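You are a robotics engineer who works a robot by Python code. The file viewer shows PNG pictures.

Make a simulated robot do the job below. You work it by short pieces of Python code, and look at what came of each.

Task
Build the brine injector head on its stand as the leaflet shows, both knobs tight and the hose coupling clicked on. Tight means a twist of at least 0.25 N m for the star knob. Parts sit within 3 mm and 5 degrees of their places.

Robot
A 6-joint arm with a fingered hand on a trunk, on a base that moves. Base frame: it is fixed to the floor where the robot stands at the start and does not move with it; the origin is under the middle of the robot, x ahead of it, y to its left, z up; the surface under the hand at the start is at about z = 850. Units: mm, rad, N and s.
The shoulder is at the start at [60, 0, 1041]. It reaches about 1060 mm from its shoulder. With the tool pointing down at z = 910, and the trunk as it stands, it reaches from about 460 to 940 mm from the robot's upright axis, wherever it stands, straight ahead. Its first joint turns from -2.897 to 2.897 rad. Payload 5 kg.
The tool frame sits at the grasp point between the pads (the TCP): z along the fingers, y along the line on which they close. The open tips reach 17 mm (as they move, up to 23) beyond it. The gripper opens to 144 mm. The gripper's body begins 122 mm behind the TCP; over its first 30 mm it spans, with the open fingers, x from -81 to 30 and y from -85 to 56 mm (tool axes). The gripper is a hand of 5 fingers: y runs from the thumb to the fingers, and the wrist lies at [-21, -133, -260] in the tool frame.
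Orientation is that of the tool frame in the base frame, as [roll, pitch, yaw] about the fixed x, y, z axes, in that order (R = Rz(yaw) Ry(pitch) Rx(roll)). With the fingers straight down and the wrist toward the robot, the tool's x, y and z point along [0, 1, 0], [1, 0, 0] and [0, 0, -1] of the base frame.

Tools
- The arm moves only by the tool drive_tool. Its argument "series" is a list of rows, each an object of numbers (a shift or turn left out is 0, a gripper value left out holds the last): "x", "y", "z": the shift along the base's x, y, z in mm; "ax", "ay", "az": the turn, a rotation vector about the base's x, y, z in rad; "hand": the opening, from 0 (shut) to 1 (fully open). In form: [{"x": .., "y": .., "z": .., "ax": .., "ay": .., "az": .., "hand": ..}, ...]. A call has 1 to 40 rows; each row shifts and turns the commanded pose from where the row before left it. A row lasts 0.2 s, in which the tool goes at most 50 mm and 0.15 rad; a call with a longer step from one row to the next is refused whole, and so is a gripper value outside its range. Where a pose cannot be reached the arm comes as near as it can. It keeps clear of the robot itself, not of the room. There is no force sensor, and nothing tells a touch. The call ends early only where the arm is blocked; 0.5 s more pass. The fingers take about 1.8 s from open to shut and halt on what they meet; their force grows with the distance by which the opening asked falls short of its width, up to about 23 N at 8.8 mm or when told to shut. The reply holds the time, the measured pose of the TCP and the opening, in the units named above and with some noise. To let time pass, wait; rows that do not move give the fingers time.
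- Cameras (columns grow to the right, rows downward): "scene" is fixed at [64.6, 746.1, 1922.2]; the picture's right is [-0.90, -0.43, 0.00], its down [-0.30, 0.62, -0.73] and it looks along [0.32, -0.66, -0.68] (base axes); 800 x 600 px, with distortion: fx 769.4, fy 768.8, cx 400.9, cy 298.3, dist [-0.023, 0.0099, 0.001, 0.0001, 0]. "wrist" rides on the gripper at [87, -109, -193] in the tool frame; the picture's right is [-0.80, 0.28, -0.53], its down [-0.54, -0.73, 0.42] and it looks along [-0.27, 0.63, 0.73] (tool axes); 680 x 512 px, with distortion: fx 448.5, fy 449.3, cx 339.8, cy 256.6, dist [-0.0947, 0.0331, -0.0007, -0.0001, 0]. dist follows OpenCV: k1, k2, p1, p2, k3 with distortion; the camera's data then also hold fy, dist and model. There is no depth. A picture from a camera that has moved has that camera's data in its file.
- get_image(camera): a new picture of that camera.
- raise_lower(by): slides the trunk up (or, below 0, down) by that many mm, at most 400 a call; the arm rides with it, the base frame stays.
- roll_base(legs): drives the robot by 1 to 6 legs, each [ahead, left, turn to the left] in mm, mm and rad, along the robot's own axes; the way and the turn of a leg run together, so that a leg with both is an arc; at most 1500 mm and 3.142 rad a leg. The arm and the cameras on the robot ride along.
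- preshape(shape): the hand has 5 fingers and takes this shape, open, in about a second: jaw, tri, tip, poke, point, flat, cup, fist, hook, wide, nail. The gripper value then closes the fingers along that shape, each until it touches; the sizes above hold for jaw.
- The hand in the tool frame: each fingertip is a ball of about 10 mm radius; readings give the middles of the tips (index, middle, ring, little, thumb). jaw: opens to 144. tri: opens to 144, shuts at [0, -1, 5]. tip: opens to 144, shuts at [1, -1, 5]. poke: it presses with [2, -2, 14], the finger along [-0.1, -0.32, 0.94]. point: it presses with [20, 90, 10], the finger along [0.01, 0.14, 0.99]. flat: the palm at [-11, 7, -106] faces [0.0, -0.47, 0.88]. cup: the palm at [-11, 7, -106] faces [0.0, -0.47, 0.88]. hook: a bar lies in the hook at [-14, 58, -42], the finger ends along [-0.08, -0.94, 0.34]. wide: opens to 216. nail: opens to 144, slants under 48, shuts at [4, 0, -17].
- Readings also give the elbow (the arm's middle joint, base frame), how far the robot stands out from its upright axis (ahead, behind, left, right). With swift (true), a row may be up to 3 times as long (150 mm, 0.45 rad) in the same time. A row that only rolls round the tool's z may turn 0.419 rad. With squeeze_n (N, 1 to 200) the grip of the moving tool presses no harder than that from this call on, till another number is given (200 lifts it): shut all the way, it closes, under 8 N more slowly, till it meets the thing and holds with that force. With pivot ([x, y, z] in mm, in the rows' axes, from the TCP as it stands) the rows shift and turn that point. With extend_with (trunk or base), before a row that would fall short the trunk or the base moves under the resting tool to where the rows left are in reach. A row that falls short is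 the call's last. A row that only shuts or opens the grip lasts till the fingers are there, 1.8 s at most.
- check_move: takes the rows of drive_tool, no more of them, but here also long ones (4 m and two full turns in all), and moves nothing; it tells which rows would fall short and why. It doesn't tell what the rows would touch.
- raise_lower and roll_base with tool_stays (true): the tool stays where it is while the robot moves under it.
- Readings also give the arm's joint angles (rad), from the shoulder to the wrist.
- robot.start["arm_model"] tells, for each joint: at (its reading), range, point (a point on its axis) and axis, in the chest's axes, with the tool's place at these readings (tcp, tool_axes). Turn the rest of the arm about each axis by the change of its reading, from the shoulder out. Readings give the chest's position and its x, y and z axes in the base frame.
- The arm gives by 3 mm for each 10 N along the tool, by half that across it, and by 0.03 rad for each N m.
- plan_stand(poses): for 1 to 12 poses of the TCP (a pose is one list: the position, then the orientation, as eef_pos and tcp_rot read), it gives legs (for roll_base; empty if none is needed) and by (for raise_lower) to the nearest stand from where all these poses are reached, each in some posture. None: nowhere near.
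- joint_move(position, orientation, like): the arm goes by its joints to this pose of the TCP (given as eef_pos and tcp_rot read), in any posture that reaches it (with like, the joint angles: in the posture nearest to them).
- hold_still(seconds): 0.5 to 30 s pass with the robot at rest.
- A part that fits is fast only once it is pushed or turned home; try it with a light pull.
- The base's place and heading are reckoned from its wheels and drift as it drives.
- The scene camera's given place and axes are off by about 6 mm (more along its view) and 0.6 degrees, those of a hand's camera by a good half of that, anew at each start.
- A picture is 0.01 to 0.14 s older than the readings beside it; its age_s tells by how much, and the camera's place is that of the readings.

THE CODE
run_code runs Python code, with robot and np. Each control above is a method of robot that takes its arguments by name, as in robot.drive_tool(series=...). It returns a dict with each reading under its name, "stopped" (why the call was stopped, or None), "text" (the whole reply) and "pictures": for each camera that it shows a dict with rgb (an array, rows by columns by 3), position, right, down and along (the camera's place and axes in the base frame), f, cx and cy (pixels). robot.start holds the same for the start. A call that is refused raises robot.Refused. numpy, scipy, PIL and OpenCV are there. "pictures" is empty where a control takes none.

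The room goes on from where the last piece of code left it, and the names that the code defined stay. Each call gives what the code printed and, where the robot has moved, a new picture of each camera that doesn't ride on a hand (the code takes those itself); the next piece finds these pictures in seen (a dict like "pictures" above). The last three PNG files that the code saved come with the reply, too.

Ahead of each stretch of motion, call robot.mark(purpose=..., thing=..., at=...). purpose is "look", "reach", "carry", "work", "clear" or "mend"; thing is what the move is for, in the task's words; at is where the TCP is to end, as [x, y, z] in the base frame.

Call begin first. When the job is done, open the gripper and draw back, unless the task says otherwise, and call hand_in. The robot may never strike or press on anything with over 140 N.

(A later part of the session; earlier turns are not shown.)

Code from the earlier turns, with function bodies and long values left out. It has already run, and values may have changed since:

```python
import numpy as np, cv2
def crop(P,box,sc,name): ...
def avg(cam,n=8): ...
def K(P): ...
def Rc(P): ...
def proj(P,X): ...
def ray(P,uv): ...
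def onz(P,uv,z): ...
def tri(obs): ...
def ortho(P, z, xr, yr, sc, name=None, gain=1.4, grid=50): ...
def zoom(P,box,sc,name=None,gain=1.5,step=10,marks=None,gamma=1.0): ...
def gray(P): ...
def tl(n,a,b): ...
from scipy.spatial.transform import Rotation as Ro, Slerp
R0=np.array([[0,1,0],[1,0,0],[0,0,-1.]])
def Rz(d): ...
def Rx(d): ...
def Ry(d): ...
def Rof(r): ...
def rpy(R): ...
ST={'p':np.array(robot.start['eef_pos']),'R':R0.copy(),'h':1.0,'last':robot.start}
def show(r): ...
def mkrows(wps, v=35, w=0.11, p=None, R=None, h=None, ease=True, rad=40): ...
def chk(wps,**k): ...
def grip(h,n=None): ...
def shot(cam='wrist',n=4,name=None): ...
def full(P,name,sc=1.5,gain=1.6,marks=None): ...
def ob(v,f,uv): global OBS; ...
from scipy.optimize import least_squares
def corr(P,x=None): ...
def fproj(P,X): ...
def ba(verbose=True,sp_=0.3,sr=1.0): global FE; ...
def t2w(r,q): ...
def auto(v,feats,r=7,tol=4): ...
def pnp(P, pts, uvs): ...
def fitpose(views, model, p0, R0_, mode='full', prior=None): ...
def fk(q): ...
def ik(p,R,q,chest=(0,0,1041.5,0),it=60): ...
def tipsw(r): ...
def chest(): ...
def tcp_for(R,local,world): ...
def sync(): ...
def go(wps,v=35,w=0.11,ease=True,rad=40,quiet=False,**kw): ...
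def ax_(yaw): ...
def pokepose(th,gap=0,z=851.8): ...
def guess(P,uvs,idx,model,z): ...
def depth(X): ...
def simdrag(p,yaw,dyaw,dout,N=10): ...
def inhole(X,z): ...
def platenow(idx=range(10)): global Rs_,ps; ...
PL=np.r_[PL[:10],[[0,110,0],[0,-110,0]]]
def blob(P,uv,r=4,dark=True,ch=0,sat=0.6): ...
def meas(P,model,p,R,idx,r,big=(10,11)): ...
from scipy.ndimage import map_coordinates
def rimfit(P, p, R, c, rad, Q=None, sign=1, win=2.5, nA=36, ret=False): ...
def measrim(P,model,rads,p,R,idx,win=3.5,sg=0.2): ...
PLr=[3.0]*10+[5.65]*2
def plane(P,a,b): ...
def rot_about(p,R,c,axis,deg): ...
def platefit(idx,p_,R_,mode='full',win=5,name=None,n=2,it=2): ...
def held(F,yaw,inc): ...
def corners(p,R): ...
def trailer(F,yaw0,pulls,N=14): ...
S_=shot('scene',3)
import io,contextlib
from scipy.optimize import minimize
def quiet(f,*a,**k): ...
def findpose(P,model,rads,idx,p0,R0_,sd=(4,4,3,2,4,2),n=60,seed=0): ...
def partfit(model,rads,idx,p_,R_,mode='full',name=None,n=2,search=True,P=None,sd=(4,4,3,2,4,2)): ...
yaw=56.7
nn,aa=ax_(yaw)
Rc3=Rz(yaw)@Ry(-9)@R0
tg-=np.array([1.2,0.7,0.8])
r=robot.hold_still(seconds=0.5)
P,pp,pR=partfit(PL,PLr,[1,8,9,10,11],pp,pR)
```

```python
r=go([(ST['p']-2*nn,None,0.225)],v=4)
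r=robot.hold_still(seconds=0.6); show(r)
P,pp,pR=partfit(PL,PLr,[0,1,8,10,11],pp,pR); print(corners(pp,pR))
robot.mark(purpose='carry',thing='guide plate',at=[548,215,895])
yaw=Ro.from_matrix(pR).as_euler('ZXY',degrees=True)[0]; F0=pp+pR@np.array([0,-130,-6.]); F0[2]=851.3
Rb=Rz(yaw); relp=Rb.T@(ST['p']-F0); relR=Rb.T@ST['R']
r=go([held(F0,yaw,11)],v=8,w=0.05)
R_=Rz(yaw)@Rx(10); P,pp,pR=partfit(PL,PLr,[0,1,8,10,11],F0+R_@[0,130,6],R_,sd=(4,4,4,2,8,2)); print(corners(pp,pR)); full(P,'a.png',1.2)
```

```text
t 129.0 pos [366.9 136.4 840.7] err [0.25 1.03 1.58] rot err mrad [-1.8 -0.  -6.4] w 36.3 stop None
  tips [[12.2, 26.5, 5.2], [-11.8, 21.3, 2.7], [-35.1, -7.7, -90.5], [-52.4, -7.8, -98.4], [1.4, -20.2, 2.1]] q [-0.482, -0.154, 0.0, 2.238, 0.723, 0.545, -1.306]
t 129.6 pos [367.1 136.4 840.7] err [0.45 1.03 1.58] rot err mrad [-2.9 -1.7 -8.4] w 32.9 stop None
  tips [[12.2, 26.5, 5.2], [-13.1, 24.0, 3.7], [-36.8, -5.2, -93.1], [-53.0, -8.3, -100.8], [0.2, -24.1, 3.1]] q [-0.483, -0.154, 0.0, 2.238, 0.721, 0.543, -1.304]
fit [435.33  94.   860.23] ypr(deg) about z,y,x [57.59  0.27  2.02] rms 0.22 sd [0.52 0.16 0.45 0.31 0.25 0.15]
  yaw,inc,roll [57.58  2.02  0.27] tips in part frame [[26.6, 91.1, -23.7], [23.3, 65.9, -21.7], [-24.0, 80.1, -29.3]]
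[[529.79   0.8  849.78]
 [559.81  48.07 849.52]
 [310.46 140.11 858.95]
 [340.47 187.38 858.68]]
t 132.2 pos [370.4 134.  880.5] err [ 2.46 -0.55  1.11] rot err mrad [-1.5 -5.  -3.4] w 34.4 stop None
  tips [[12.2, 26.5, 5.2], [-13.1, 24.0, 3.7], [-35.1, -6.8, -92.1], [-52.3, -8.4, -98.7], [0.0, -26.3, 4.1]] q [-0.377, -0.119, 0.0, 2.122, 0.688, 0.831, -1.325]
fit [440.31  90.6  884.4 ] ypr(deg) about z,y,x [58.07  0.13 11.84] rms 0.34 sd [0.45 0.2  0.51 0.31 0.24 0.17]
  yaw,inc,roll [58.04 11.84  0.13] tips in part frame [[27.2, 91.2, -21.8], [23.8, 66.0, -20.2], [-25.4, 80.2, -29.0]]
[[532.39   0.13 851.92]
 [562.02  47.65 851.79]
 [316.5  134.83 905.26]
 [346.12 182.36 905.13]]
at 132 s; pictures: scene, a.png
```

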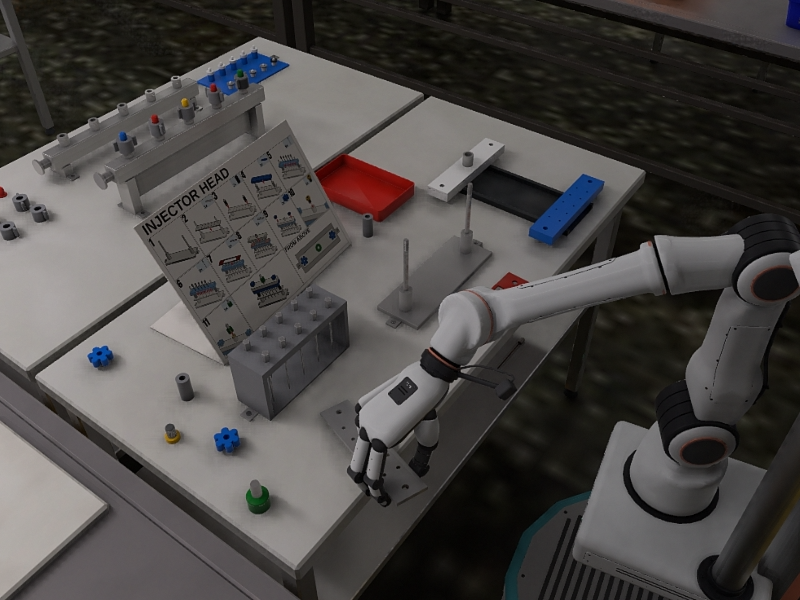

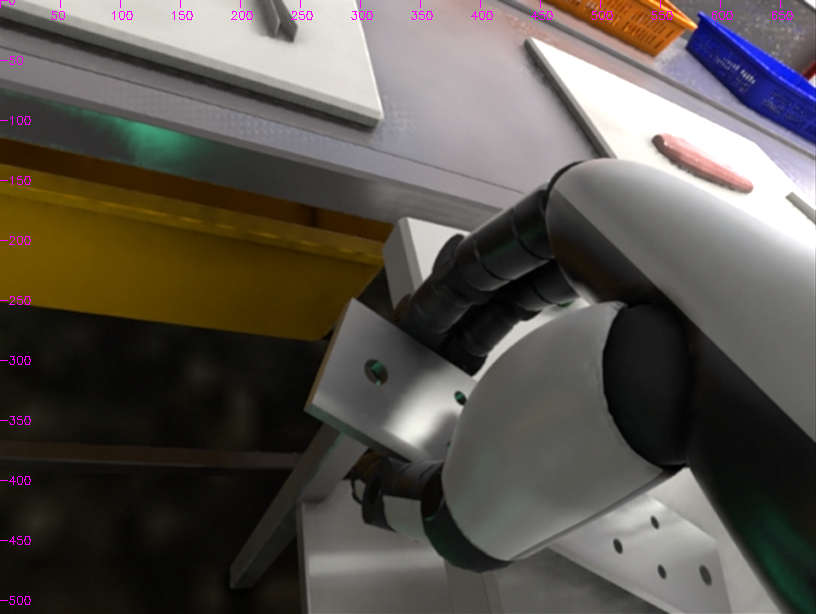

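```python
yaw,inc,_=Ro.from_matrix(pR).as_euler('ZXY',degrees=True); F0=pp+pR@np.array([0,-130,-6.]); F0[2]=851.3
Rb=Rz(yaw)@Rx(inc); relp=Rb.T@(ST['p']-F0); relR=Rb.T@ST['R']
Bt=np.array([557,242.5,908.5])
ys=np.linspace(yaw,14,12)[1:]; pulls=[3,3,3,0,0,-3,-5,-6,-6,-6,-5]; F=F0.copy(); wp=[]
for i,(y,d) in enumerate(zip(ys,pulls)):
    F=F+ax_(y)[1]*d; wp.append(held(F,y,inc+(16-inc)*min(1,(i+1)/6)))
print(F,np.linalg.norm((Bt-F)[:2]))
chk(wp,v=15,w=0.07)
r=go(wp,v=15,w=0.07,rad=5)
R_=Rz(14)@Rx(16); P,pp,pR=partfit(PL,PLr,[0,1,3,10,11],F+R_@[0,130,6],R_,sd=(4,5,4,2,8,3)); print(corners(pp,pR)); full(P,'a.png',1.2,marks=fproj(corr(P),Bt))
S_=shot('scene',3); zoom(S_,(220,360,420,540),5,'b.png',gain=1.8)
```

```text
[552.44   1.34 851.3 ] 241.20746272795728
13 every row is in reach
fingertips at the last pose, as now bent (base frame): [[526.0, 221.0, 898.0], [528.0, 197.0, 892.0], [494.0, 142.0, 972.0], [496.0, 125.0, 975.0], [477.0, 200.0, 888.0]]
t 135.2 pos [503.  205.  894.6] err [1.87 2.02 0.  ] rot err mrad [-4.8  0.6  4.4] w 34.7 stop None
  tips [[12.2, 26.5, 5.2], [-13.1, 24.0, 3.7], [-34.8, -7.0, -90.9], [-52.8, -8.2, -100.0], [0.0, -26.3, 4.1]] q [-0.616, 0.103, 0.0, 1.85, -0.408, 0.436, 0.625]
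fit [521.65 123.69 892.41] ypr(deg) about z,y,x [15.22  0.28 16.18] rms 0.14 sd [0.33 0.12 0.41 0.19 0.35 0.12]
  yaw,inc,roll [15.14 16.18  0.29] tips in part frame [[30.8, 91.8, -22.1], [27.1, 66.6, -20.5], [-21.9, 81.5, -29.5]]
[[526.76  -2.57 850.55]
 [580.8   12.12 850.28]
 [461.57 238.46 923.02]
 [515.6  253.16 922.74]]
at 135 s; pictures: scene, a.png, b.png
```

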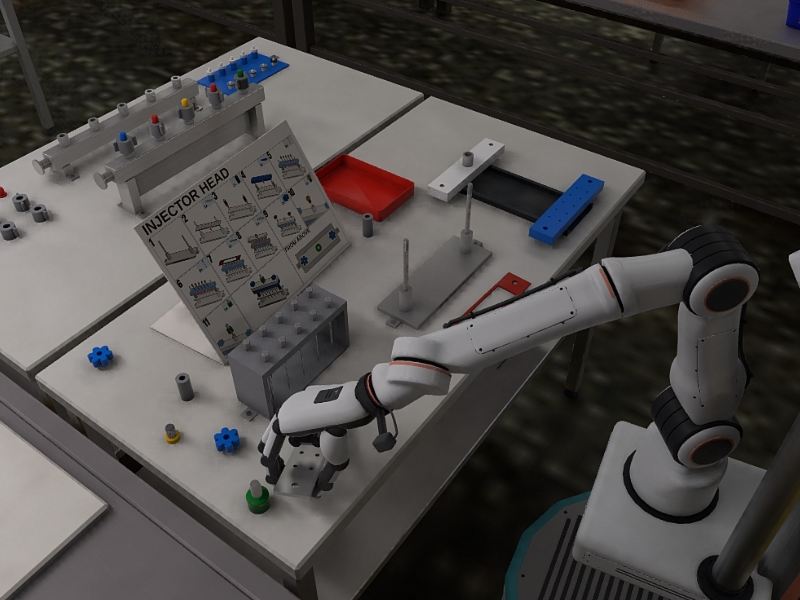

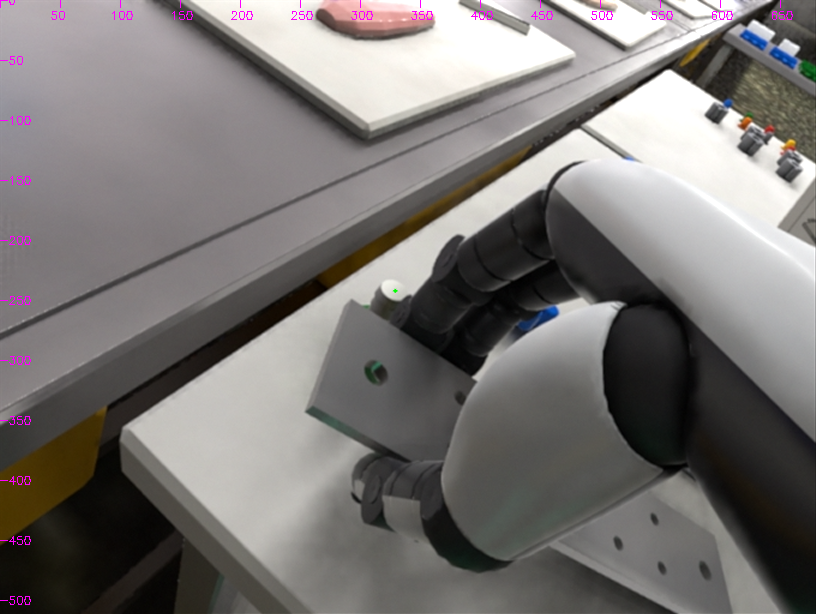

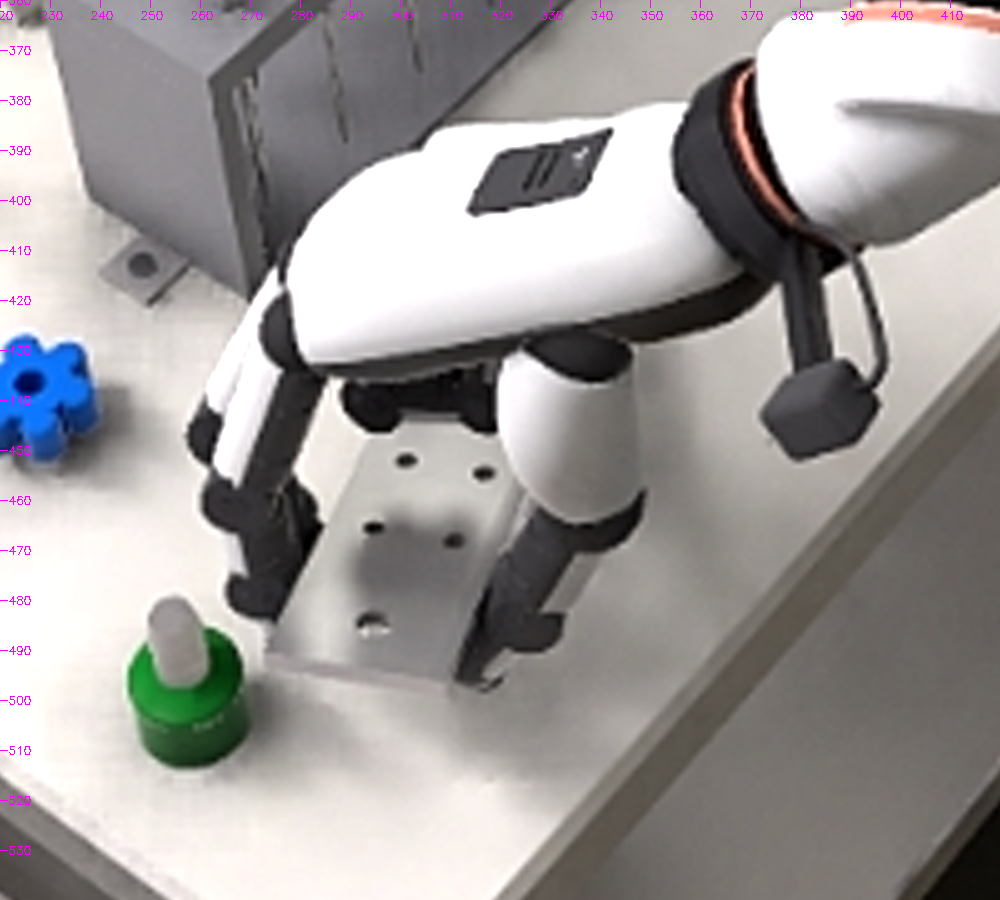

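```python
Bt=onz(corr(P),(326.5,242.2),908.5)[0]; print(Bt); Bt=(Bt+[557,242.5,908.5])/2
yaw,inc,_=Ro.from_matrix(pR).as_euler('ZXY',degrees=True); F0=pp+pR@np.array([0,-130,-6.])
Rb=Rz(yaw)@Rx(inc); relp=Rb.T@(ST['p']-F0); relR=Rb.T@ST['R']
F1=F0-3*ax_(12)[1]; d=Bt-F1; ye=np.degrees(np.arctan2(-d[0],d[1])); F2=F1+ax_(ye)[1]*(np.linalg.norm(d[:2])-235); print(ye,F2)
wp=[held(F1,11,16.2),held(F1,7,16.2),held(F1,3,16.2),held(F1,ye,16.2),held(F2,ye,15.5)]
r=go(wp,v=12,w=0.06,rad=4)
R_=Rz(ye)@Rx(15.5); P,pp,pR=partfit(PL,PLr,[0,1,3,10,11],F2+R_@[0,130,6],R_,sd=(3,3,3,2,4,2)); print(corners(pp,pR),'barb in plate frame',(Bt-pp)@pR)
S_=shot('scene',3); zoom(S_,(220,420,340,530),7,'b.png',gain=1.8)
```

```text
[555.6  243.58 908.5 ]
-0.4501321246051464 [554.45   8.04 850.41]
t 137.1 pos [555.9 214.5 892.2] err [-1.09  0.87  0.05] rot err mrad [ 0.2 -3.6 -0.1] w 34.6 stop None
  tips [[12.2, 26.5, 5.2], [-13.1, 24.0, 3.7], [-34.8, -7.0, -90.9], [-52.8, -8.2, -100.0], [-0.5, -26.1, 3.2]] q [-0.675, 0.26, 0.0, 1.662, -0.878, 0.658, 1.15]
fit [556.71 130.78 891.9 ] ypr(deg) about z,y,x [ 0.51  0.28 15.3 ] rms 0.26 sd [0.3  0.21 0.41 0.13 0.38 0.12]
  yaw,inc,roll [ 0.43 15.3   0.29] tips in part frame [[27.6, 91.5, -22.4], [23.4, 66.4, -21.0], [-25.2, 81.7, -29.5]]
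[[529.61   6.73 851.93]
 [585.61   7.22 851.66]
 [527.73 257.5  920.56]
 [583.73 257.99 920.29]] barb in plate frame [  0.5  112.66 -13.61]
at 137 s; pictures: scene, b.png
```

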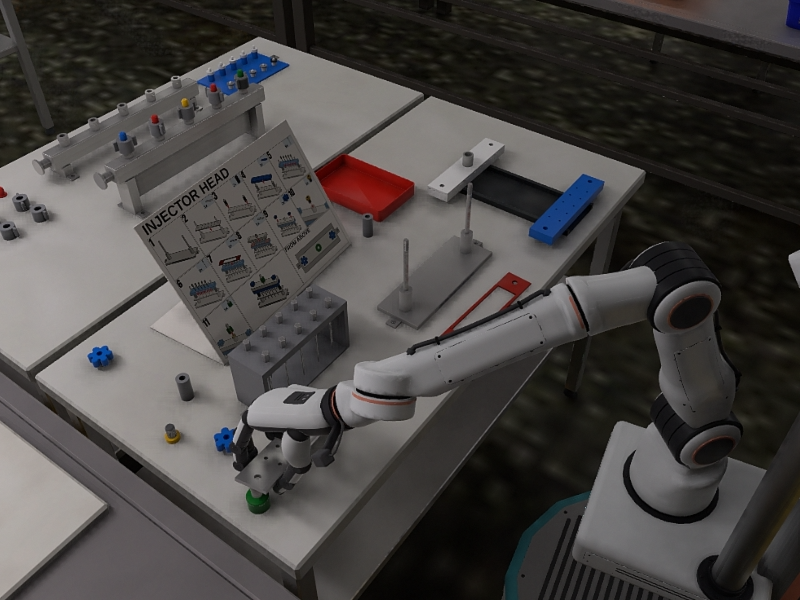

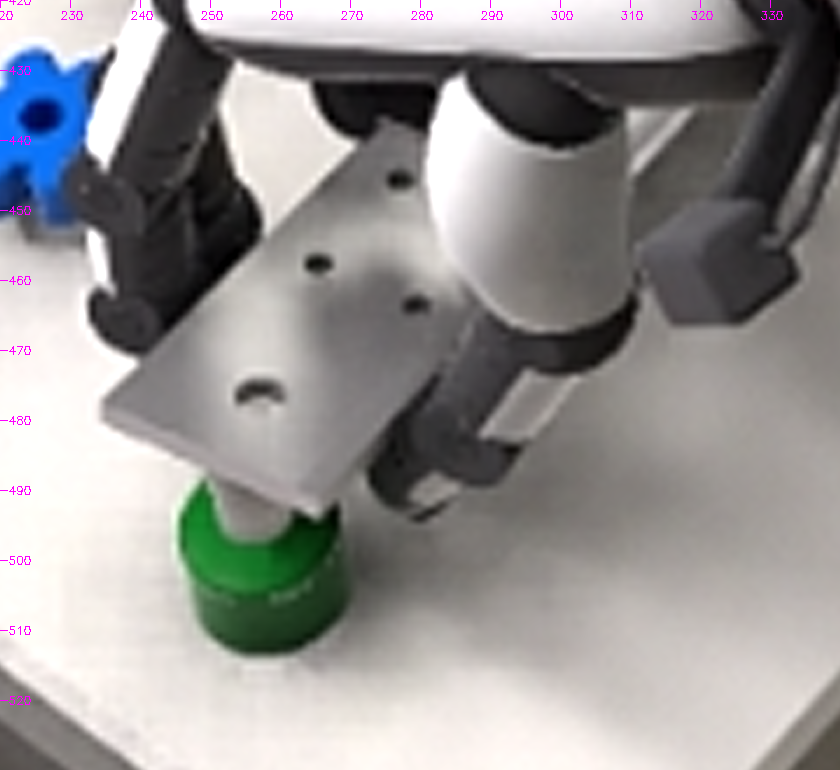

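```python
r=go([held(F2,ye,13.1)],v=3,w=0.02)
R_=Rz(0.4)@Rx(13.6); P,pp,pR=partfit(PL,PLr,[0,1,3,10,11],np.array([557.6,7,851.8])+R_@[0,130,6],R_,sd=(2,2,2,1,3,1)); print(corners(pp,pR),'barb in plate frame',(Bt-pp)@pR)
r=robot.drive_tool(series=[dict(hand=float(h),z=0.001) for h in (0.29,0.33,0.37)]); ST['h']=0.37; show(r)
P,pp,pR=partfit(PL,PLr,[0,1,3,10,11],pp,pR,sd=(2,2,2,1,3,1)); print(corners(pp,pR),'barb in plate frame',(Bt-pp)@pR)
S_=shot('scene',3); zoom(S_,(220,420,340,530),6,'b.png',gain=1.8)
```

```text
t 138.6 pos [558.6 216.3 884.4] err [1.59 1.11 0.9 ] rot err mrad [ 0.3  1.1 -4.4] w 30.4 stop None
  tips [[12.4, 25.7, 6.5], [-13.1, 25.4, 6.2], [-35.0, -9.5, -84.0], [-52.5, -11.1, -92.3], [-0.9, -25.8, 5.1]] q [-0.689, 0.284, 0.0, 1.637, -0.911, 0.7, 1.136]
fit [555.93 130.85 888.31] ypr(deg) about z,y,x [ 0.26  0.33 14.21] rms 0.31 sd [0.3  0.23 0.41 0.13 0.37 0.12]
  yaw,inc,roll [ 0.18 14.21  0.34] tips in part frame [[30.2, 92.6, -27.2], [28.4, 67.2, -26.0], [-21.5, 82.0, -34.2]]
[[528.28   6.18 850.74]
 [584.28   6.44 850.41]
 [527.5  258.22 914.57]
 [583.5  258.48 914.25]] barb in plate frame [  0.77 113.7   -7.97]
t 140.5 pos [558.6 215.9 884.1] err [1.59 0.71 0.6 ] rot err mrad [ 0.3  1.1 -4.4] w 50.8 stop None
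  tips [[12.3, 37.4, 5.9], [-12.3, 37.0, 5.8], [-34.9, -10.4, -79.2], [-50.6, -11.0, -88.2], [0.3, -37.4, 3.5]] q [-0.689, 0.286, 0.0, 1.639, -0.913, 0.7, 1.14]
fit [555.07 131.09 887.49] ypr(deg) about z,y,x [ 0.22  0.26 14.1 ] rms 0.07 sd [0.3  0.23 0.41 0.13 0.37 0.12]
  yaw,inc,roll [ 0.15 14.1   0.27] tips in part frame [[42.4, 91.5, -23.7], [40.6, 67.0, -22.9], [-32.3, 83.5, -33.8]]
[[527.37   6.37 850.13]
 [583.37   6.58 849.87]
 [526.7  258.53 913.48]
 [582.7  258.74 913.22]] barb in plate frame [  1.56 113.69  -6.9 ]
at 141 s; pictures: scene, b.png
```

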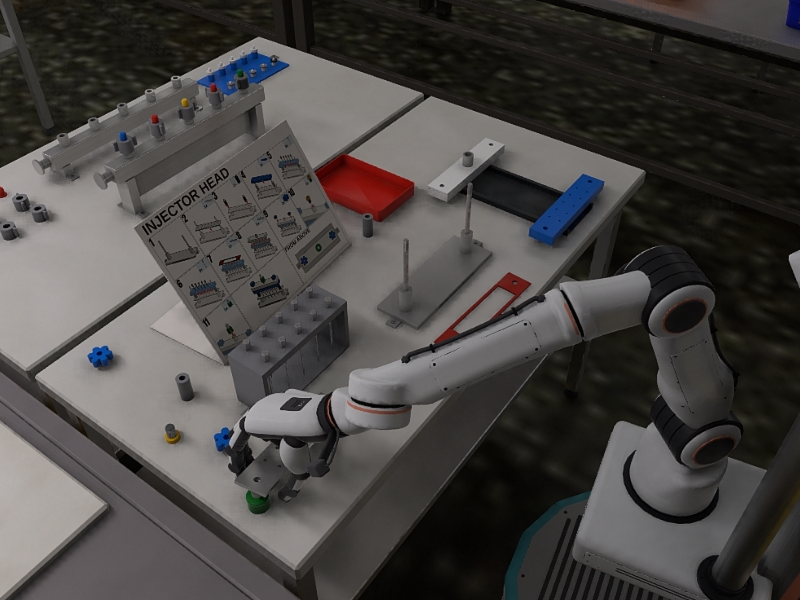

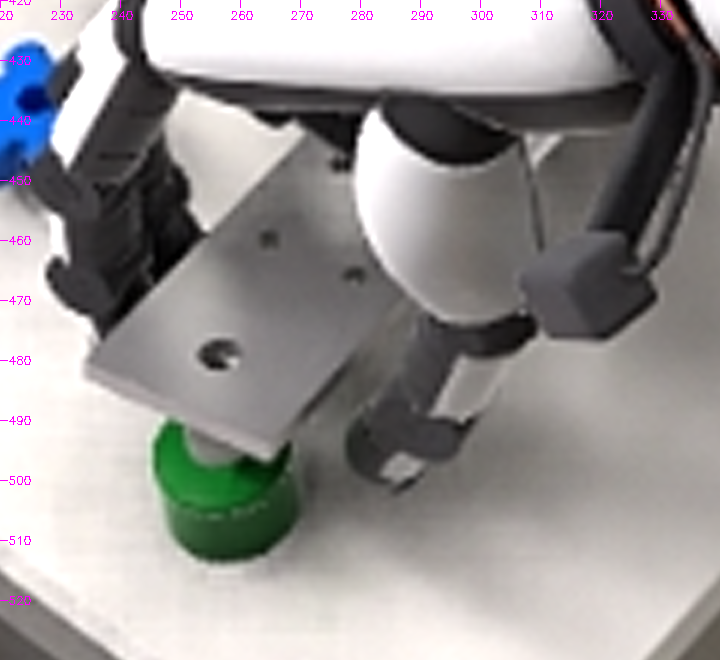

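```python
robot.mark(purpose='reach',thing='guide plate',at=[556,135,873])
Rm=Rz(0.2)@Rx(14.1)@Ry(-9)@R0
Rpl=Rz(0.2)@Rx(14.1); pc=np.array([555.7,131,887.8])
tg=pc+Rpl@np.array([0.5,0.5,-15.5]); print(tg)
r=go([(ST['p']+Rpl@[-3,-25,6],Rm,0.39),(tg-[1,0.5,0.3],Rm,0.39)],v=15,rad=10)
P,pp,pR=partfit(PL,PLr,[6,7,8,9,10,11],pp,pR,sd=(2,2,2,1,3,1)); full(P,'a.png',1.2)
print(tipsw(r))
```

```text
[556.19 135.26 872.89]
t 142.2 pos [556.4 135.4 874.1] err [1.21 0.64 1.51] rot err mrad [-0.1 -0.5 -2.4] w 54.7 stop None
  tips [[12.2, 37.7, 6.3], [-12.0, 38.2, 6.1], [-34.9, -10.4, -79.2], [-50.6, -11.0, -88.2], [0.8, -38.5, 4.3]] q [-0.529, 0.15, 0.0, 1.848, -0.712, 0.461, 0.984]
fit [552.87 132.05 892.21] ypr(deg) about z,y,x [-1.97  1.62 11.06] rms 4.34 sd [0.13 0.04 0.15 0.08 0.3  0.09]
  yaw,inc,roll [-2.29 11.06  1.65] tips in part frame [[41.6, 13.7, -17.2], [43.1, -10.5, -18.2], [-33.2, -0.2, -29.4]]
[[594.61 147.35 876.77]
 [595.1  123.81 871.15]
 [533.76  82.87 939.88]
 [531.78  65.5  944.59]
 [519.05 138.64 864.32]]
at 142 s; pictures: scene, a.png
```

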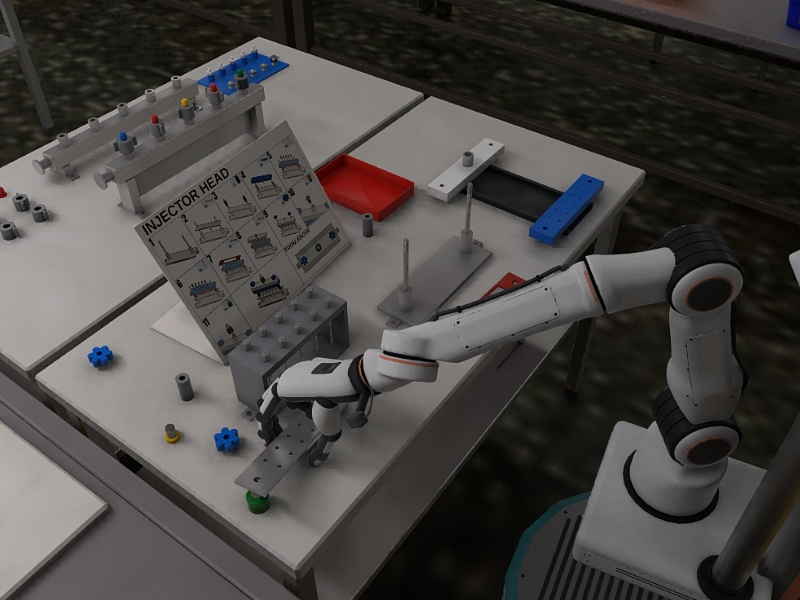

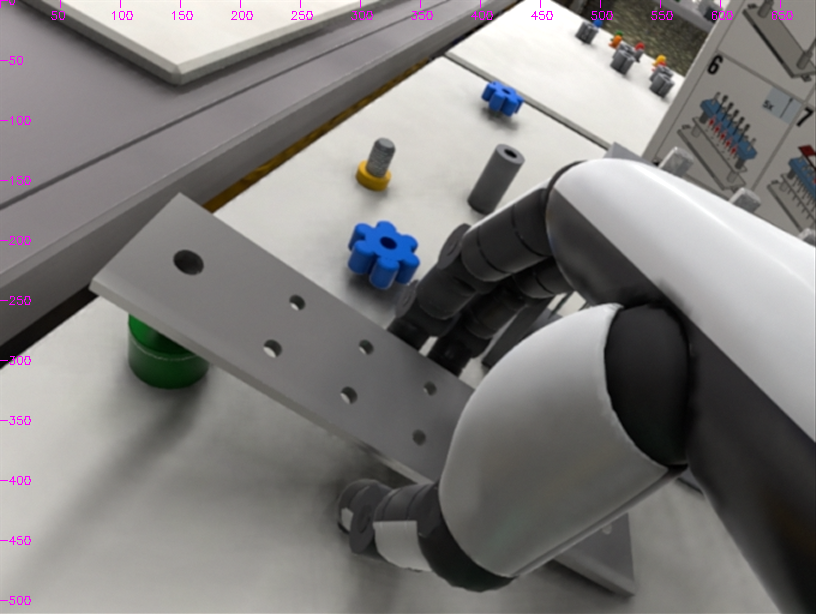

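```python
def rimfit(P,p,R,c,rad,Q=None,sign=0,win=2.5,nA=48,ret=False):
    Q=corr(P) if Q is None else Q; g=P['fl'][...,0].astype(float)
    A=np.linspace(0,2*np.pi,nA,endpoint=False); C=p+R@c
    ring=fproj(Q,C+rad*(np.c_[np.cos(A),np.sin(A),0*A]@R.T)); c0=fproj(Q,C)[0]
    t_=np.roll(ring,-1,0)-np.roll(ring,1,0); N=np.c_[t_[:,1],-t_[:,0]]; N/=np.linalg.norm(N,axis=1)[:,None]; N*=np.sign(((ring-c0)*N).sum(1))[:,None]
    x0,y0=np.floor(ring.min(0)-win-8).astype(int); x1,y1=np.ceil(ring.max(0)+win+8).astype(int); x0=max(x0,0);y0=max(y0,0); sub=g[y0:y1+1,x0:x1+1]; o=np.array([x0,y0])
    def samp(pts,order=1): return map_coordinates(sub,[pts[...,1]-y0,pts[...,0]-x0],order=order,mode='nearest')
    gs=np.arange(-win,win+.01,0.35); O=np.array(np.meshgrid(gs,gs)).reshape(2,-1).T
    vin=samp(ring[None]+O[:,None]-1.0*N); vout=samp(ring[None]+O[:,None]+1.2*N); vo2=samp(ring[None]+O[:,None]+2.6*N)
    bg=np.median(vo2,axis=1)[:,None]
    sc=np.sqrt(np.abs(vout-vin)+1).mean(1)-1.2*np.sqrt(np.abs(vout-vo2)+1).mean(1)
    off=O[sc.argmax()]
    for w_ in (1.3,1.0):
        ts=np.linspace(-w_-1,w_+1,int(8*(w_+1))+1); v=samp(ring[:,None]+off+ts[None,:,None]*N[:,None],3); d=np.abs(np.gradient(v,axis=1)); d[:,:4]=0; d[:,-4:]=0
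        k=d.argmax(1); st=d.max(1); e=[]
        for i in range(nA):
            lo,hi=max(k[i]-4,0),k[i]+5; ww=np.clip(d[i,lo:hi]-0.5*st[i],0,None); e.append((ww*ts[lo:hi]).sum()/max(ww.sum(),1e-9))
        e=np.array(e); wt=np.clip(st/max(np.median(st),1e-6),0,1)*((k>4)&(k<len(ts)-5))
        s=least_squares(lambda x:np.r_[wt*(N@x[:2]+x[2]-e),0.5*x[2],0.1*x[:2]],np.zeros(3),loss='cauchy',f_scale=0.25); off=off+s.x[:2]
    return (c0+off,s.x[2],np.median(np.abs(s.fun))) if ret else c0+off
def findpose(P,model,rads,idx,p0,R0_,sd=(4,4,3,2,4,2),seed=0):
    Q=corr(P); g=np.log(P['fl'][...,0].astype(np.float32)+8); idx=list(idx); maps=[]
    gx=cv2.Sobel(cv2.GaussianBlur(g,(0,0),0.8),cv2.CV_32F,1,0); gy=cv2.Sobel(cv2.GaussianBlur(g,(0,0),0.8),cv2.CV_32F,0,1); E=np.clip(np.hypot(gx,gy),0,0.35)
    for i in idx:
        rp=rads[i]*Q['f']/np.linalg.norm(p0+R0_@model[i]-Q['position']); s=max(rp*0.9,1.5)
        maps.append(cv2.GaussianBlur(E,(0,0),s)-cv2.GaussianBlur(E,(0,0),2.2*s))
    def un(x): return p0+R0_@x[:3],R0_@Ro.from_rotvec(np.radians(x[3:])).as_matrix()
    sd=np.array(sd,float)
    def cost(y):
        p,R=un(y*sd); uv=fproj(Q,p+model[idx]@R.T)
        return -sum(map_coordinates(m,[[v],[u]],order=1,mode='nearest')[0] for m,(u,v) in zip(maps,uv))+0.002*(y**2).sum()
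    rng=np.random.default_rng(seed); Y=rng.normal(size=(1500,6)); Y[0]=0; c=np.array([cost(y) for y in Y]); best=None
    for y in Y[np.argsort(c)[:6]]:
        s=minimize(cost,y,method='Powell',options=dict(xtol=1e-2,ftol=1e-4))
        if best is None or s.fun<best.fun: best=s
    return un(best.x*sd)
P,pp,pR=partfit(PL,PLr,[4,5,6,7,8,9,10],pc,Rpl,sd=(2,2,2,1,3,1),P=P)
zoom(P,(60,150,560,512),2.4,'a.png',gain=2,marks=fproj(corr(P),pp+PL@pR.T))
```

```text
fit [556.6  132.57 887.97] ypr(deg) about z,y,x [ 0.21 -0.23 14.09] rms 1.29 sd [0.15 0.04 0.17 0.17 0.26 0.14]
  yaw,inc,roll [ 0.26 14.09 -0.24] tips in part frame [[38.0, 11.4, -14.6], [38.4, -12.8, -14.3], [-37.6, 0.3, -24.3]]
at 142 s; pictures: a.png
```

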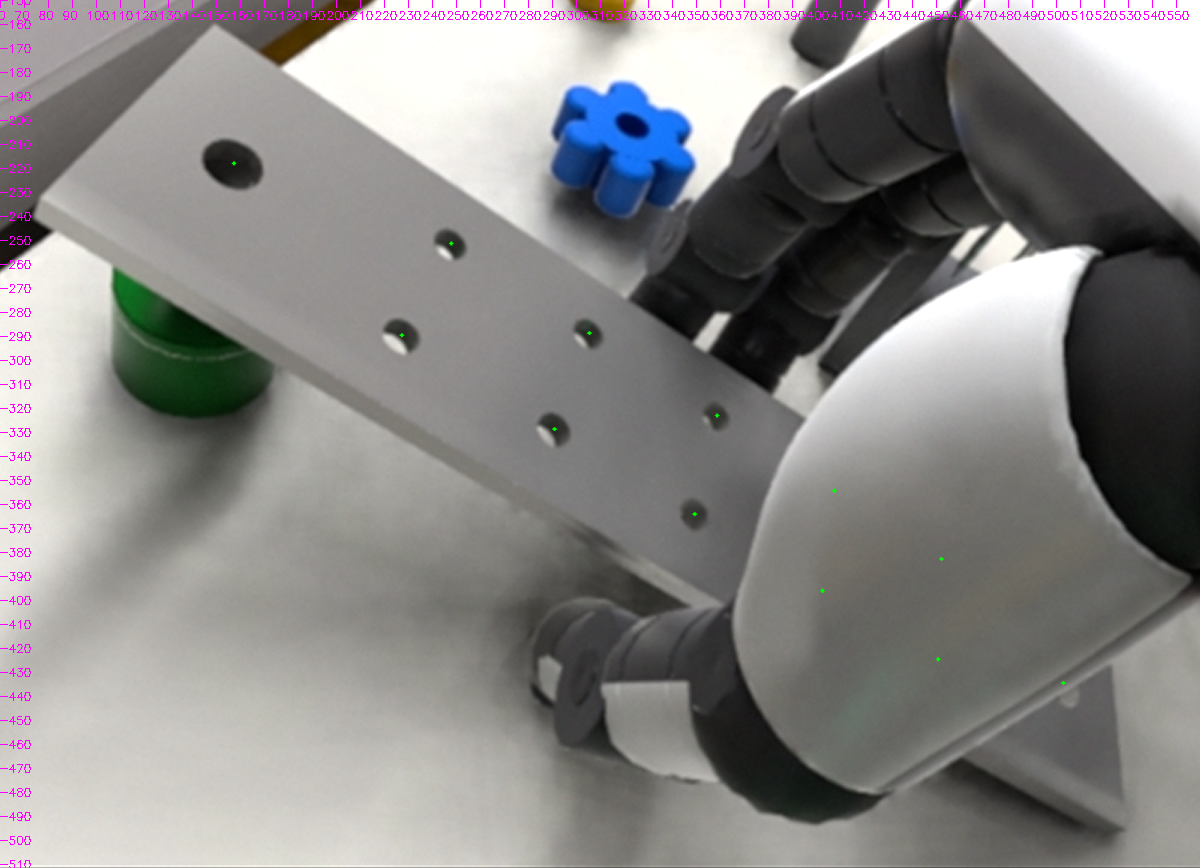

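```python
robot.mark(purpose='carry',thing='guide plate',at=[519,-368,900])
r=go([(ST['p']+Rpl@[0,0.5,-1.0],)],v=4)
r=robot.drive_tool(series=[dict(hand=float(h),z=0.001) for h in np.linspace(0.36,0.235,6)]); ST['h']=0.235; show(r)
r=robot.hold_still(seconds=0.6); show(r)
P,pp,pR=partfit(PL,PLr,[4,5,6,7,8,9,10],pp+[0,0,4],pR,sd=(2,2,4,3,4,2)); print(corners(pp,pR)); zoom(P,(60,130,560,512),2,'a.png',gain=2,marks=fproj(corr(P),pp+PL@pR.T))
```

```text
t 142.7 pos [556.2 135.5 874. ] err [1.02 0.01 2.26] rot err mrad [-0.1  3.4 -5.4] w 54.8 stop None
  tips [[12.2, 37.7, 6.3], [-12.0, 38.2, 6.1], [-34.9, -10.4, -79.2], [-50.6, -11.0, -88.2], [0.8, -38.5, 4.3]] q [-0.531, 0.15, 0.0, 1.847, -0.714, 0.464, 0.984]
t 146.2 pos [555.8 134.8 873.4] err [ 0.62 -0.69  1.66] rot err mrad [-3.1  1.4 -2.9] w 36.1 stop None
  tips [[11.7, 27.2, 4.7], [-11.1, 26.1, 3.4], [-34.4, -6.2, -92.9], [-51.9, -8.1, -99.4], [-1.0, -26.5, 3.8]] q [-0.532, 0.15, 0.0, 1.85, -0.721, 0.463, 0.991]
t 146.8 pos [556.1 135.9 873.1] err [0.92 0.41 1.36] rot err mrad [-2.1 -0.5 -2.4] w 34.8 stop None
  tips [[12.2, 27.6, 6.5], [-11.5, 26.7, 5.1], [-35.6, -6.8, -92.1], [-51.9, -8.2, -98.3], [0.4, -27.0, 4.5]] q [-0.532, 0.15, 0.0, 1.848, -0.724, 0.463, 0.993]
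fit [552.87 130.15 890.55] ypr(deg) about z,y,x [ 4.19  7.69 13.35] rms 0.58 sd [0.14 0.04 0.16 0.15 0.22 0.12]
  yaw,inc,roll [ 2.37 13.23  7.9 ] tips in part frame [[34.6, 12.6, -15.3], [32.5, -11.1, -14.7], [-18.4, 3.0, -30.0]]
[[529.56   3.01 858.77]
 [584.91   7.06 851.27]
 [519.08 255.89 918.25]
 [574.43 259.95 910.76]]
at 147 s; pictures: scene, a.png
```

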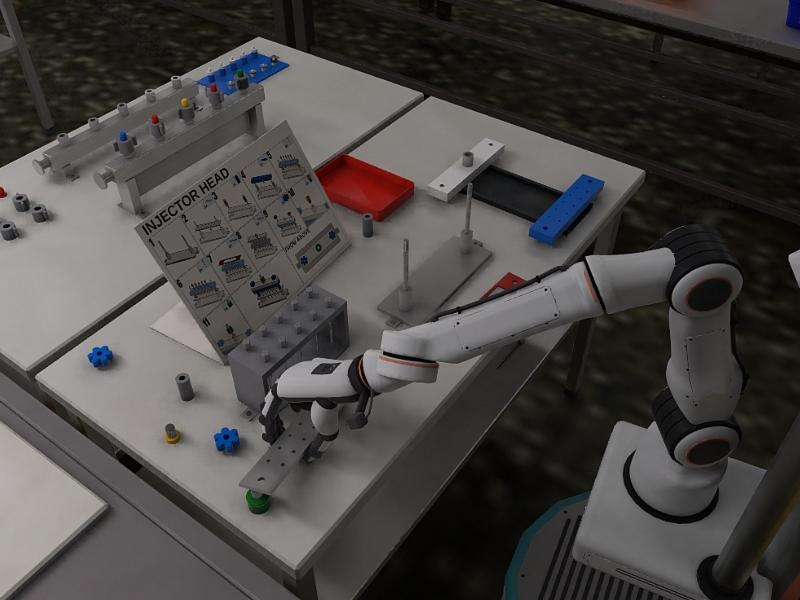

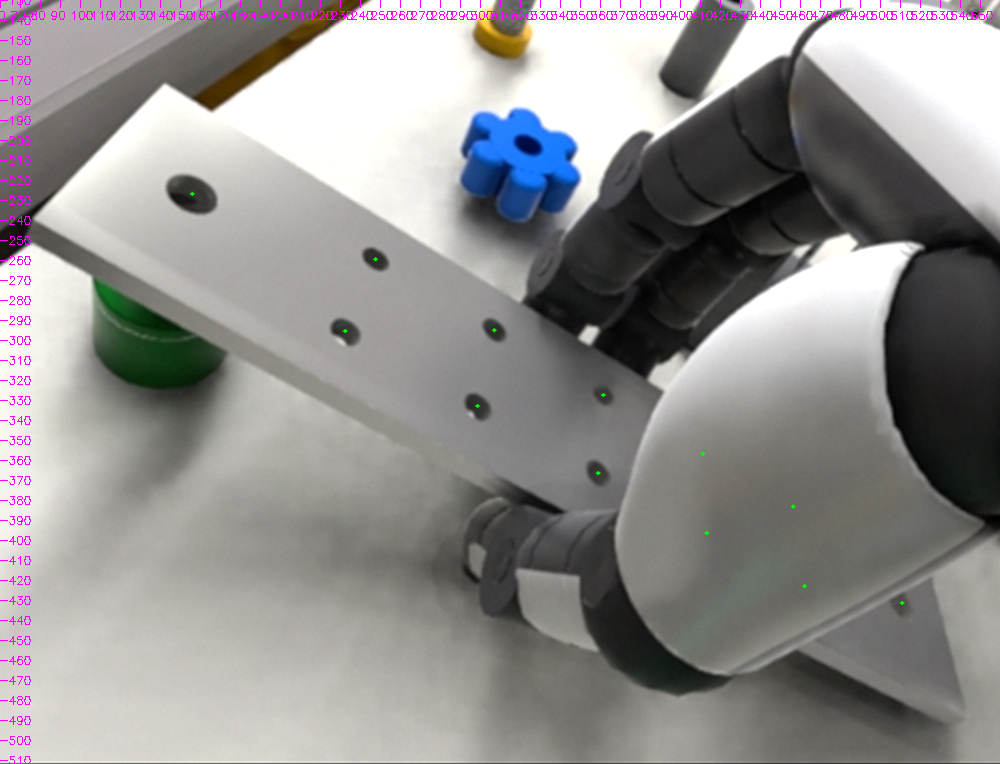

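```python
r=robot.drive_tool(series=[dict(hand=float(h),z=0.001) for h in (0.28,0.32,0.36)]); ST['h']=0.36; show(r)
P,pp,pR=partfit(PL,PLr,[4,5,6,7,8,9,10],pp-[0,0,2.5],Rz(2.3)@Rx(14.1),sd=(2,2,2,2,3,1))
yaw=Ro.from_matrix(pR).as_euler('ZXY',degrees=True)[0]; Rpl=Rz(yaw)@Rx(14.1); Rm=Rpl@Ry(-4)@R0
tg=pp+Rpl@np.array([-0.3,0.7,-17.0])-(np.array(r['eef_pos'])-ST['p'])*0.8
r=go([(tg,Rm)],v=4,w=0.04)
P,pp,pR=partfit(PL,PLr,[4,5,6,7,8,9,10],pp,pR,search=False); print(tipsw(r))
```

```text
t 149.3 pos [555.6 135.  873.8] err [ 0.42 -0.49  2.06] rot err mrad [-2.1  1.4 -1.9] w 50.1 stop None
  tips [[13.8, 36.7, 6.0], [-11.9, 35.7, 5.8], [-34.8, -10.0, -78.7], [-51.1, -12.3, -87.3], [-0.1, -37.1, 5.2]] q [-0.532, 0.15, 0.0, 1.847, -0.721, 0.466, 0.988]
fit [553.27 129.93 887.97] ypr(deg) about z,y,x [ 3.22  0.13 14.01] rms 1.39 sd [0.14 0.04 0.16 0.17 0.25 0.13]
  yaw,inc,roll [ 3.19 14.01  0.13] tips in part frame [[40.5, 13.2, -14.6], [38.1, -12.4, -14.6], [-33.0, 3.1, -26.4]]
t 150.6 pos [553.8 135.7 870.7] err [1.43 0.58 0.69] rot err mrad [-4.  -1.9 -3.9] w 50.4 stop None
  tips [[13.8, 36.7, 6.0], [-11.9, 35.7, 5.8], [-34.8, -10.0, -78.7], [-51.1, -12.3, -87.3], [-0.1, -37.6, 4.2]] q [-0.49, 0.178, 0.0, 1.785, -0.407, 0.52, 0.602]
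fit [554.06 128.47 887.51] ypr(deg) about z,y,x [ 3.2  -1.03 14.5 ] rms 1.86 sd [0.13 0.04 0.18 0.19 0.28 0.13]
  yaw,inc,roll [ 3.47 14.5  -1.06] tips in part frame [[36.9, 16.3, -22.2], [35.7, -9.4, -21.8], [-37.5, 2.9, -24.3]]
[[590.04 151.82 870.75]
 [590.34 126.82 864.71]
 [540.95  82.53 937.88]
 [538.98  64.56 942.14]
 [516.57 135.31 864.  ]]
at 151 s; pictures: scene
```

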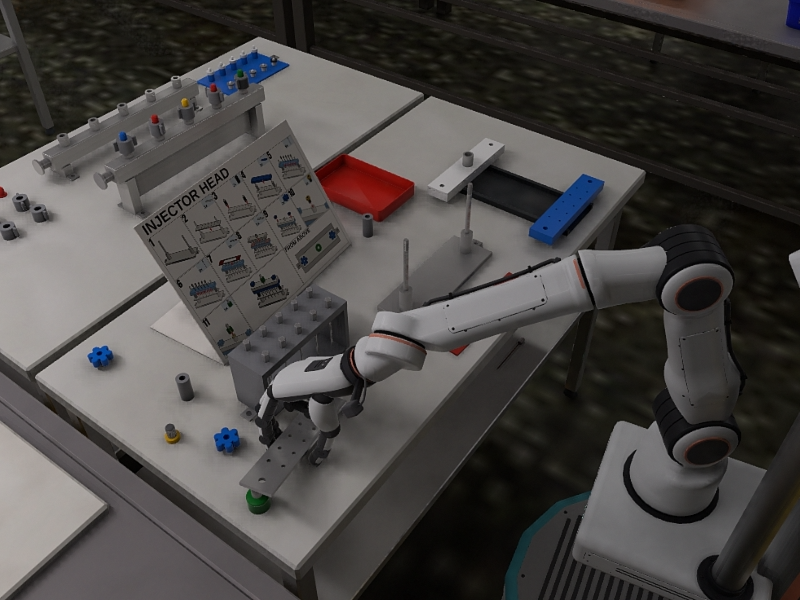

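```python
r=go([(ST['p']+Rpl@[0.5,-2.2,0],)],v=4)
r=robot.drive_tool(series=[dict(hand=float(h),z=0.001) for h in np.linspace(0.33,0.225,5)]); ST['h']=0.225; show(r)
r=robot.hold_still(seconds=0.6); show(r)
P,pp,pR=partfit(PL,PLr,[4,5,6,7,8,9,10],pp+[0,0,3],pR,sd=(2,2,3,3,5,2)); print(corners(pp,pR))
tp=((tipsw(r)-pp)@pR)
if tp[:2,2].max()<-16 and tp[4,2]<-18 and tp[:2,0].max()<32:
    r=go([(ST['p']+[0,0,14],)],v=4)
    P,pp,pR=partfit(PL,PLr,[4,5,6,7,8,9,10],pp+[0,0,13],pR,sd=(2,2,3,4,4,2)); print(corners(pp,pR))
zoom(P,(60,130,560,512),2,'a.png',gain=2,marks=fproj(corr(P),pp+PL@pR.T))
```

```text
t 151.1 pos [554.6 133.5 871.5] err [1.61 0.48 2.03] rot err mrad [-4.  -1.9 -3.9] w 51.3 stop None
  tips [[13.8, 36.7, 6.0], [-11.9, 35.7, 5.8], [-34.8, -10.0, -78.7], [-51.1, -12.3, -87.3], [0.3, -37.7, 3.6]] q [-0.487, 0.178, 0.0, 1.787, -0.401, 0.517, 0.597]
t 153.9 pos [555.3 133.7 869.2] err [ 2.31  0.68 -0.27] rot err mrad [-4.  -1.9 -3.9] w 34.8 stop None
  tips [[12.7, 28.6, 6.6], [-12.1, 23.8, 4.3], [-34.5, -6.0, -93.5], [-53.0, -6.7, -100.3], [0.0, -26.1, 2.7]] q [-0.485, 0.18, 0.0, 1.787, -0.401, 0.513, 0.599]
t 154.5 pos [555.1 133.6 869.4] err [ 2.11  0.58 -0.07] rot err mrad [-6.  -2.1 -3.9] w 34.2 stop None
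  tips [[12.7, 28.6, 6.6], [-12.1, 23.8, 4.3], [-34.5, -6.0, -93.5], [-53.0, -6.7, -100.3], [0.3, -25.9, 3.4]] q [-0.485, 0.18, 0.0, 1.787, -0.4, 0.515, 0.595]
fit [556.76 128.98 888.18] ypr(deg) about z,y,x [ 5.78 -0.36 14.7 ] rms 2.6 sd [0.13 0.04 0.17 0.19 0.26 0.13]
  yaw,inc,roll [ 5.87 14.7  -0.38] tips in part frame [[28.3, 11.0, -23.9], [22.1, -13.5, -21.6], [-26.8, 1.3, -24.8]]
[[541.66   2.6  849.2 ]
 [597.37   8.24 849.56]
 [515.92 252.76 915.19]
 [571.63 258.4  915.54]]
t 156.7 pos [553.6 133.6 884.7] err [0.61 0.58 1.23] rot err mrad [-4.9 -3.9 -4.3] w 34.6 stop None
  tips [[11.6, 27.1, 4.9], [-11.8, 26.3, 5.1], [-35.0, -6.0, -91.9], [-51.3, -8.4, -98.7], [1.2, -27.9, 4.3]] q [-0.487, 0.164, 0.0, 1.768, -0.394, 0.553, 0.569]
fit [555.   126.76 903.05] ypr(deg) about z,y,x [ 5.8  0.6 20.5] rms 1.76 sd [0.12 0.05 0.16 0.17 0.24 0.13]
  yaw,inc,roll [ 5.58 20.5   0.64] tips in part frame [[27.4, 10.1, -23.1], [25.6, -13.1, -20.7], [-27.8, 1.7, -26.8]]
[[538.71   4.83 852.2 ]
 [594.42  10.49 851.61]
 [515.04 247.21 943.26]
 [570.75 252.87 942.67]]
at 157 s; pictures: scene, a.png
```

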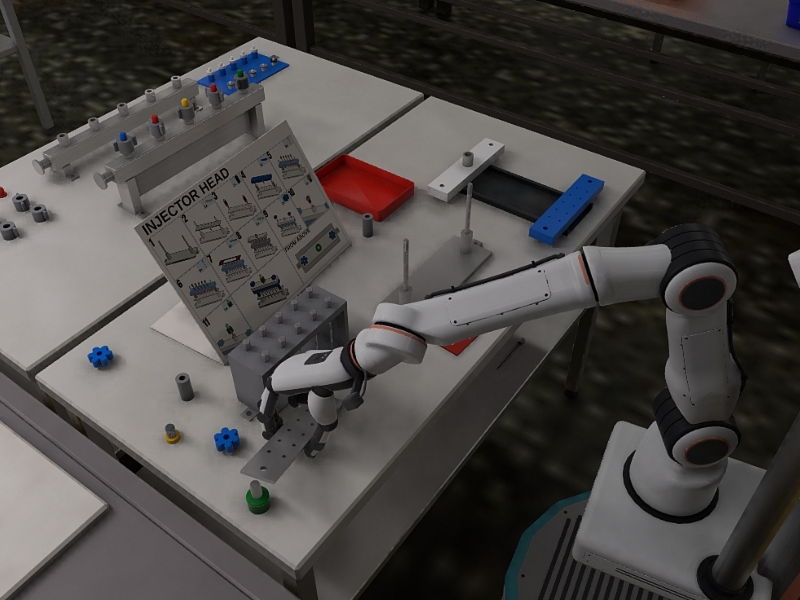

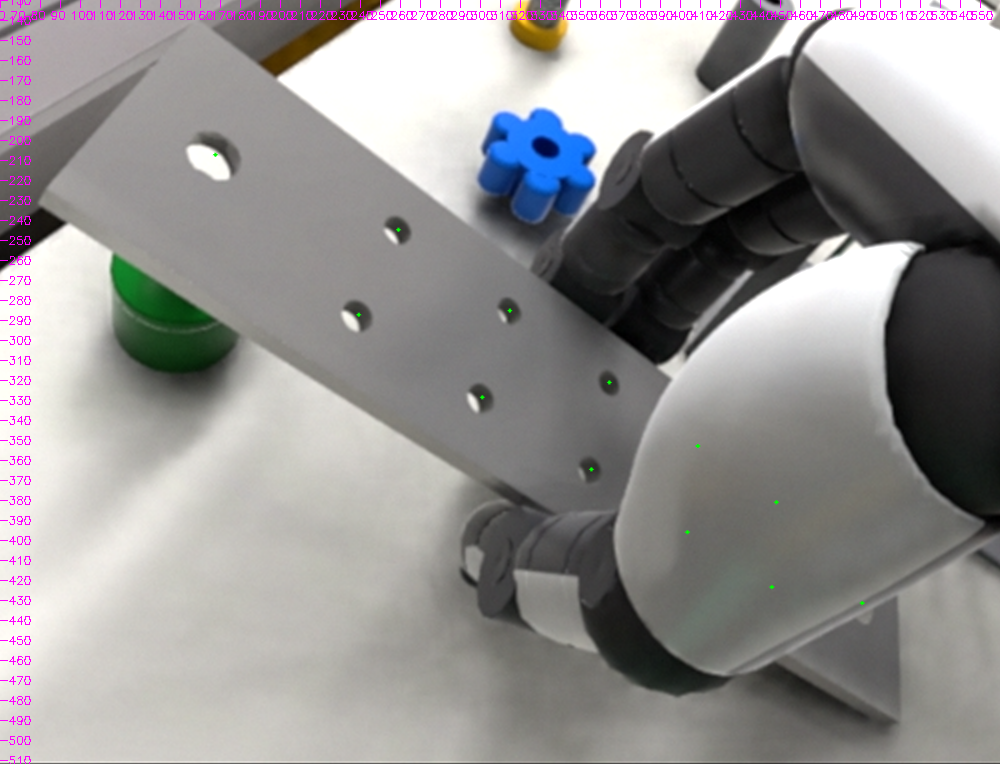

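```python
robot.mark(purpose='mend',thing='guide plate',at=[560,135,885])
F0=pp+pR@np.array([0,-130,-6.]); p1,R1=rot_about(ST['p'],ST['R'],F0,[0,0,1],-2.5)
r=go([(p1+[0,4,-7],R1)],v=5,w=0.03)
P,pp,pR=partfit(PL,PLr,[4,5,6,7,8,9,10],pp+[5,5,-7],Rz(3)@Rx(17.5),sd=(2,2,3,3,3,2)); print(corners(pp,pR),'barb',(Bt-pp)@pR)
r=go([(ST['p']+[0,1,-8],)],v=4)
r=robot.drive_tool(series=[dict(hand=float(h),z=0.001) for h in (0.28,0.34,0.40,0.44)]); ST['h']=0.44; show(r)
P,pp,pR=partfit(PL,PLr,[4,5,6,7,8,9,10],pp+[0,1,-8],Rz(3)@Rx(14.1),sd=(2,2,3,2,2,2)); print(corners(pp,pR),'barb',(Bt-pp)@pR)
zoom(P,(60,130,560,512),2,'a.png',gain=2,marks=fproj(corr(P),pp+PL@pR.T))
```

```text
t 158.0 pos [560.7 138.6 876.4] err [ 2.23  1.11 -0.07] rot err mrad [-0.1  0.2  0.2] w 34.1 stop None
  tips [[11.4, 27.5, 7.0], [-11.8, 26.3, 5.1], [-35.0, -6.0, -91.9], [-51.3, -8.4, -98.7], [1.2, -27.9, 4.3]] q [-0.499, 0.188, 0.0, 1.756, -0.463, 0.557, 0.67]
fit [561.13 132.03 896.26] ypr(deg) about z,y,x [ 3.86  0.84 18.2 ] rms 3.14 sd [0.12 0.05 0.16 0.17 0.25 0.13]
  yaw,inc,roll [ 3.58 18.2   0.88] tips in part frame [[28.9, 9.7, -25.9], [26.3, -13.2, -22.5], [-27.0, 2.1, -28.1]]
[[540.71   8.76 850.37]
 [596.57  12.52 849.55]
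 [525.28 255.27 931.57]
 [581.14 259.03 930.76]] barb [  2.47 109.36 -23.04]
t 159.2 pos [559.7 140.8 871.7] err [1.23 2.31 3.23] rot err mrad [-0.1  0.2  0.2] w 34.3 stop None
  tips [[11.4, 27.5, 7.0], [-12.3, 25.2, 5.1], [-35.0, -6.0, -91.9], [-51.3, -8.4, -98.7], [1.2, -27.9, 4.3]] q [-0.503, 0.197, 0.0, 1.763, -0.475, 0.539, 0.695]
t 161.6 pos [559.9 139.6 871.1] err [1.43 1.11 2.63] rot err mrad [-0.1  0.2  3.2] w 64.9 stop None
  tips [[13.3, 40.8, 6.0], [-12.4, 42.1, 5.6], [-34.9, -9.5, -79.7], [-51.9, -12.5, -88.5], [-0.3, -45.9, 3.8]] q [-0.503, 0.197, 0.0, 1.759, -0.469, 0.543, 0.686]
fit [561.09 133.81 888.28] ypr(deg) about z,y,x [ 3.18 -0.52 14.62] rms 2.7 sd [0.13 0.04 0.17 0.19 0.27 0.13]
  yaw,inc,roll [ 3.32 14.62 -0.54] tips in part frame [[40.6, 12.9, -21.3], [40.8, -12.8, -20.6], [-46.5, 2.8, -25.1]]
[[540.39   8.19 849.4 ]
 [596.3   11.3  849.92]
 [525.81 259.35 915.04]
 [581.73 262.46 915.55]] barb [  1.47 110.88  -8.05]
at 162 s; pictures: scene, a.png
```

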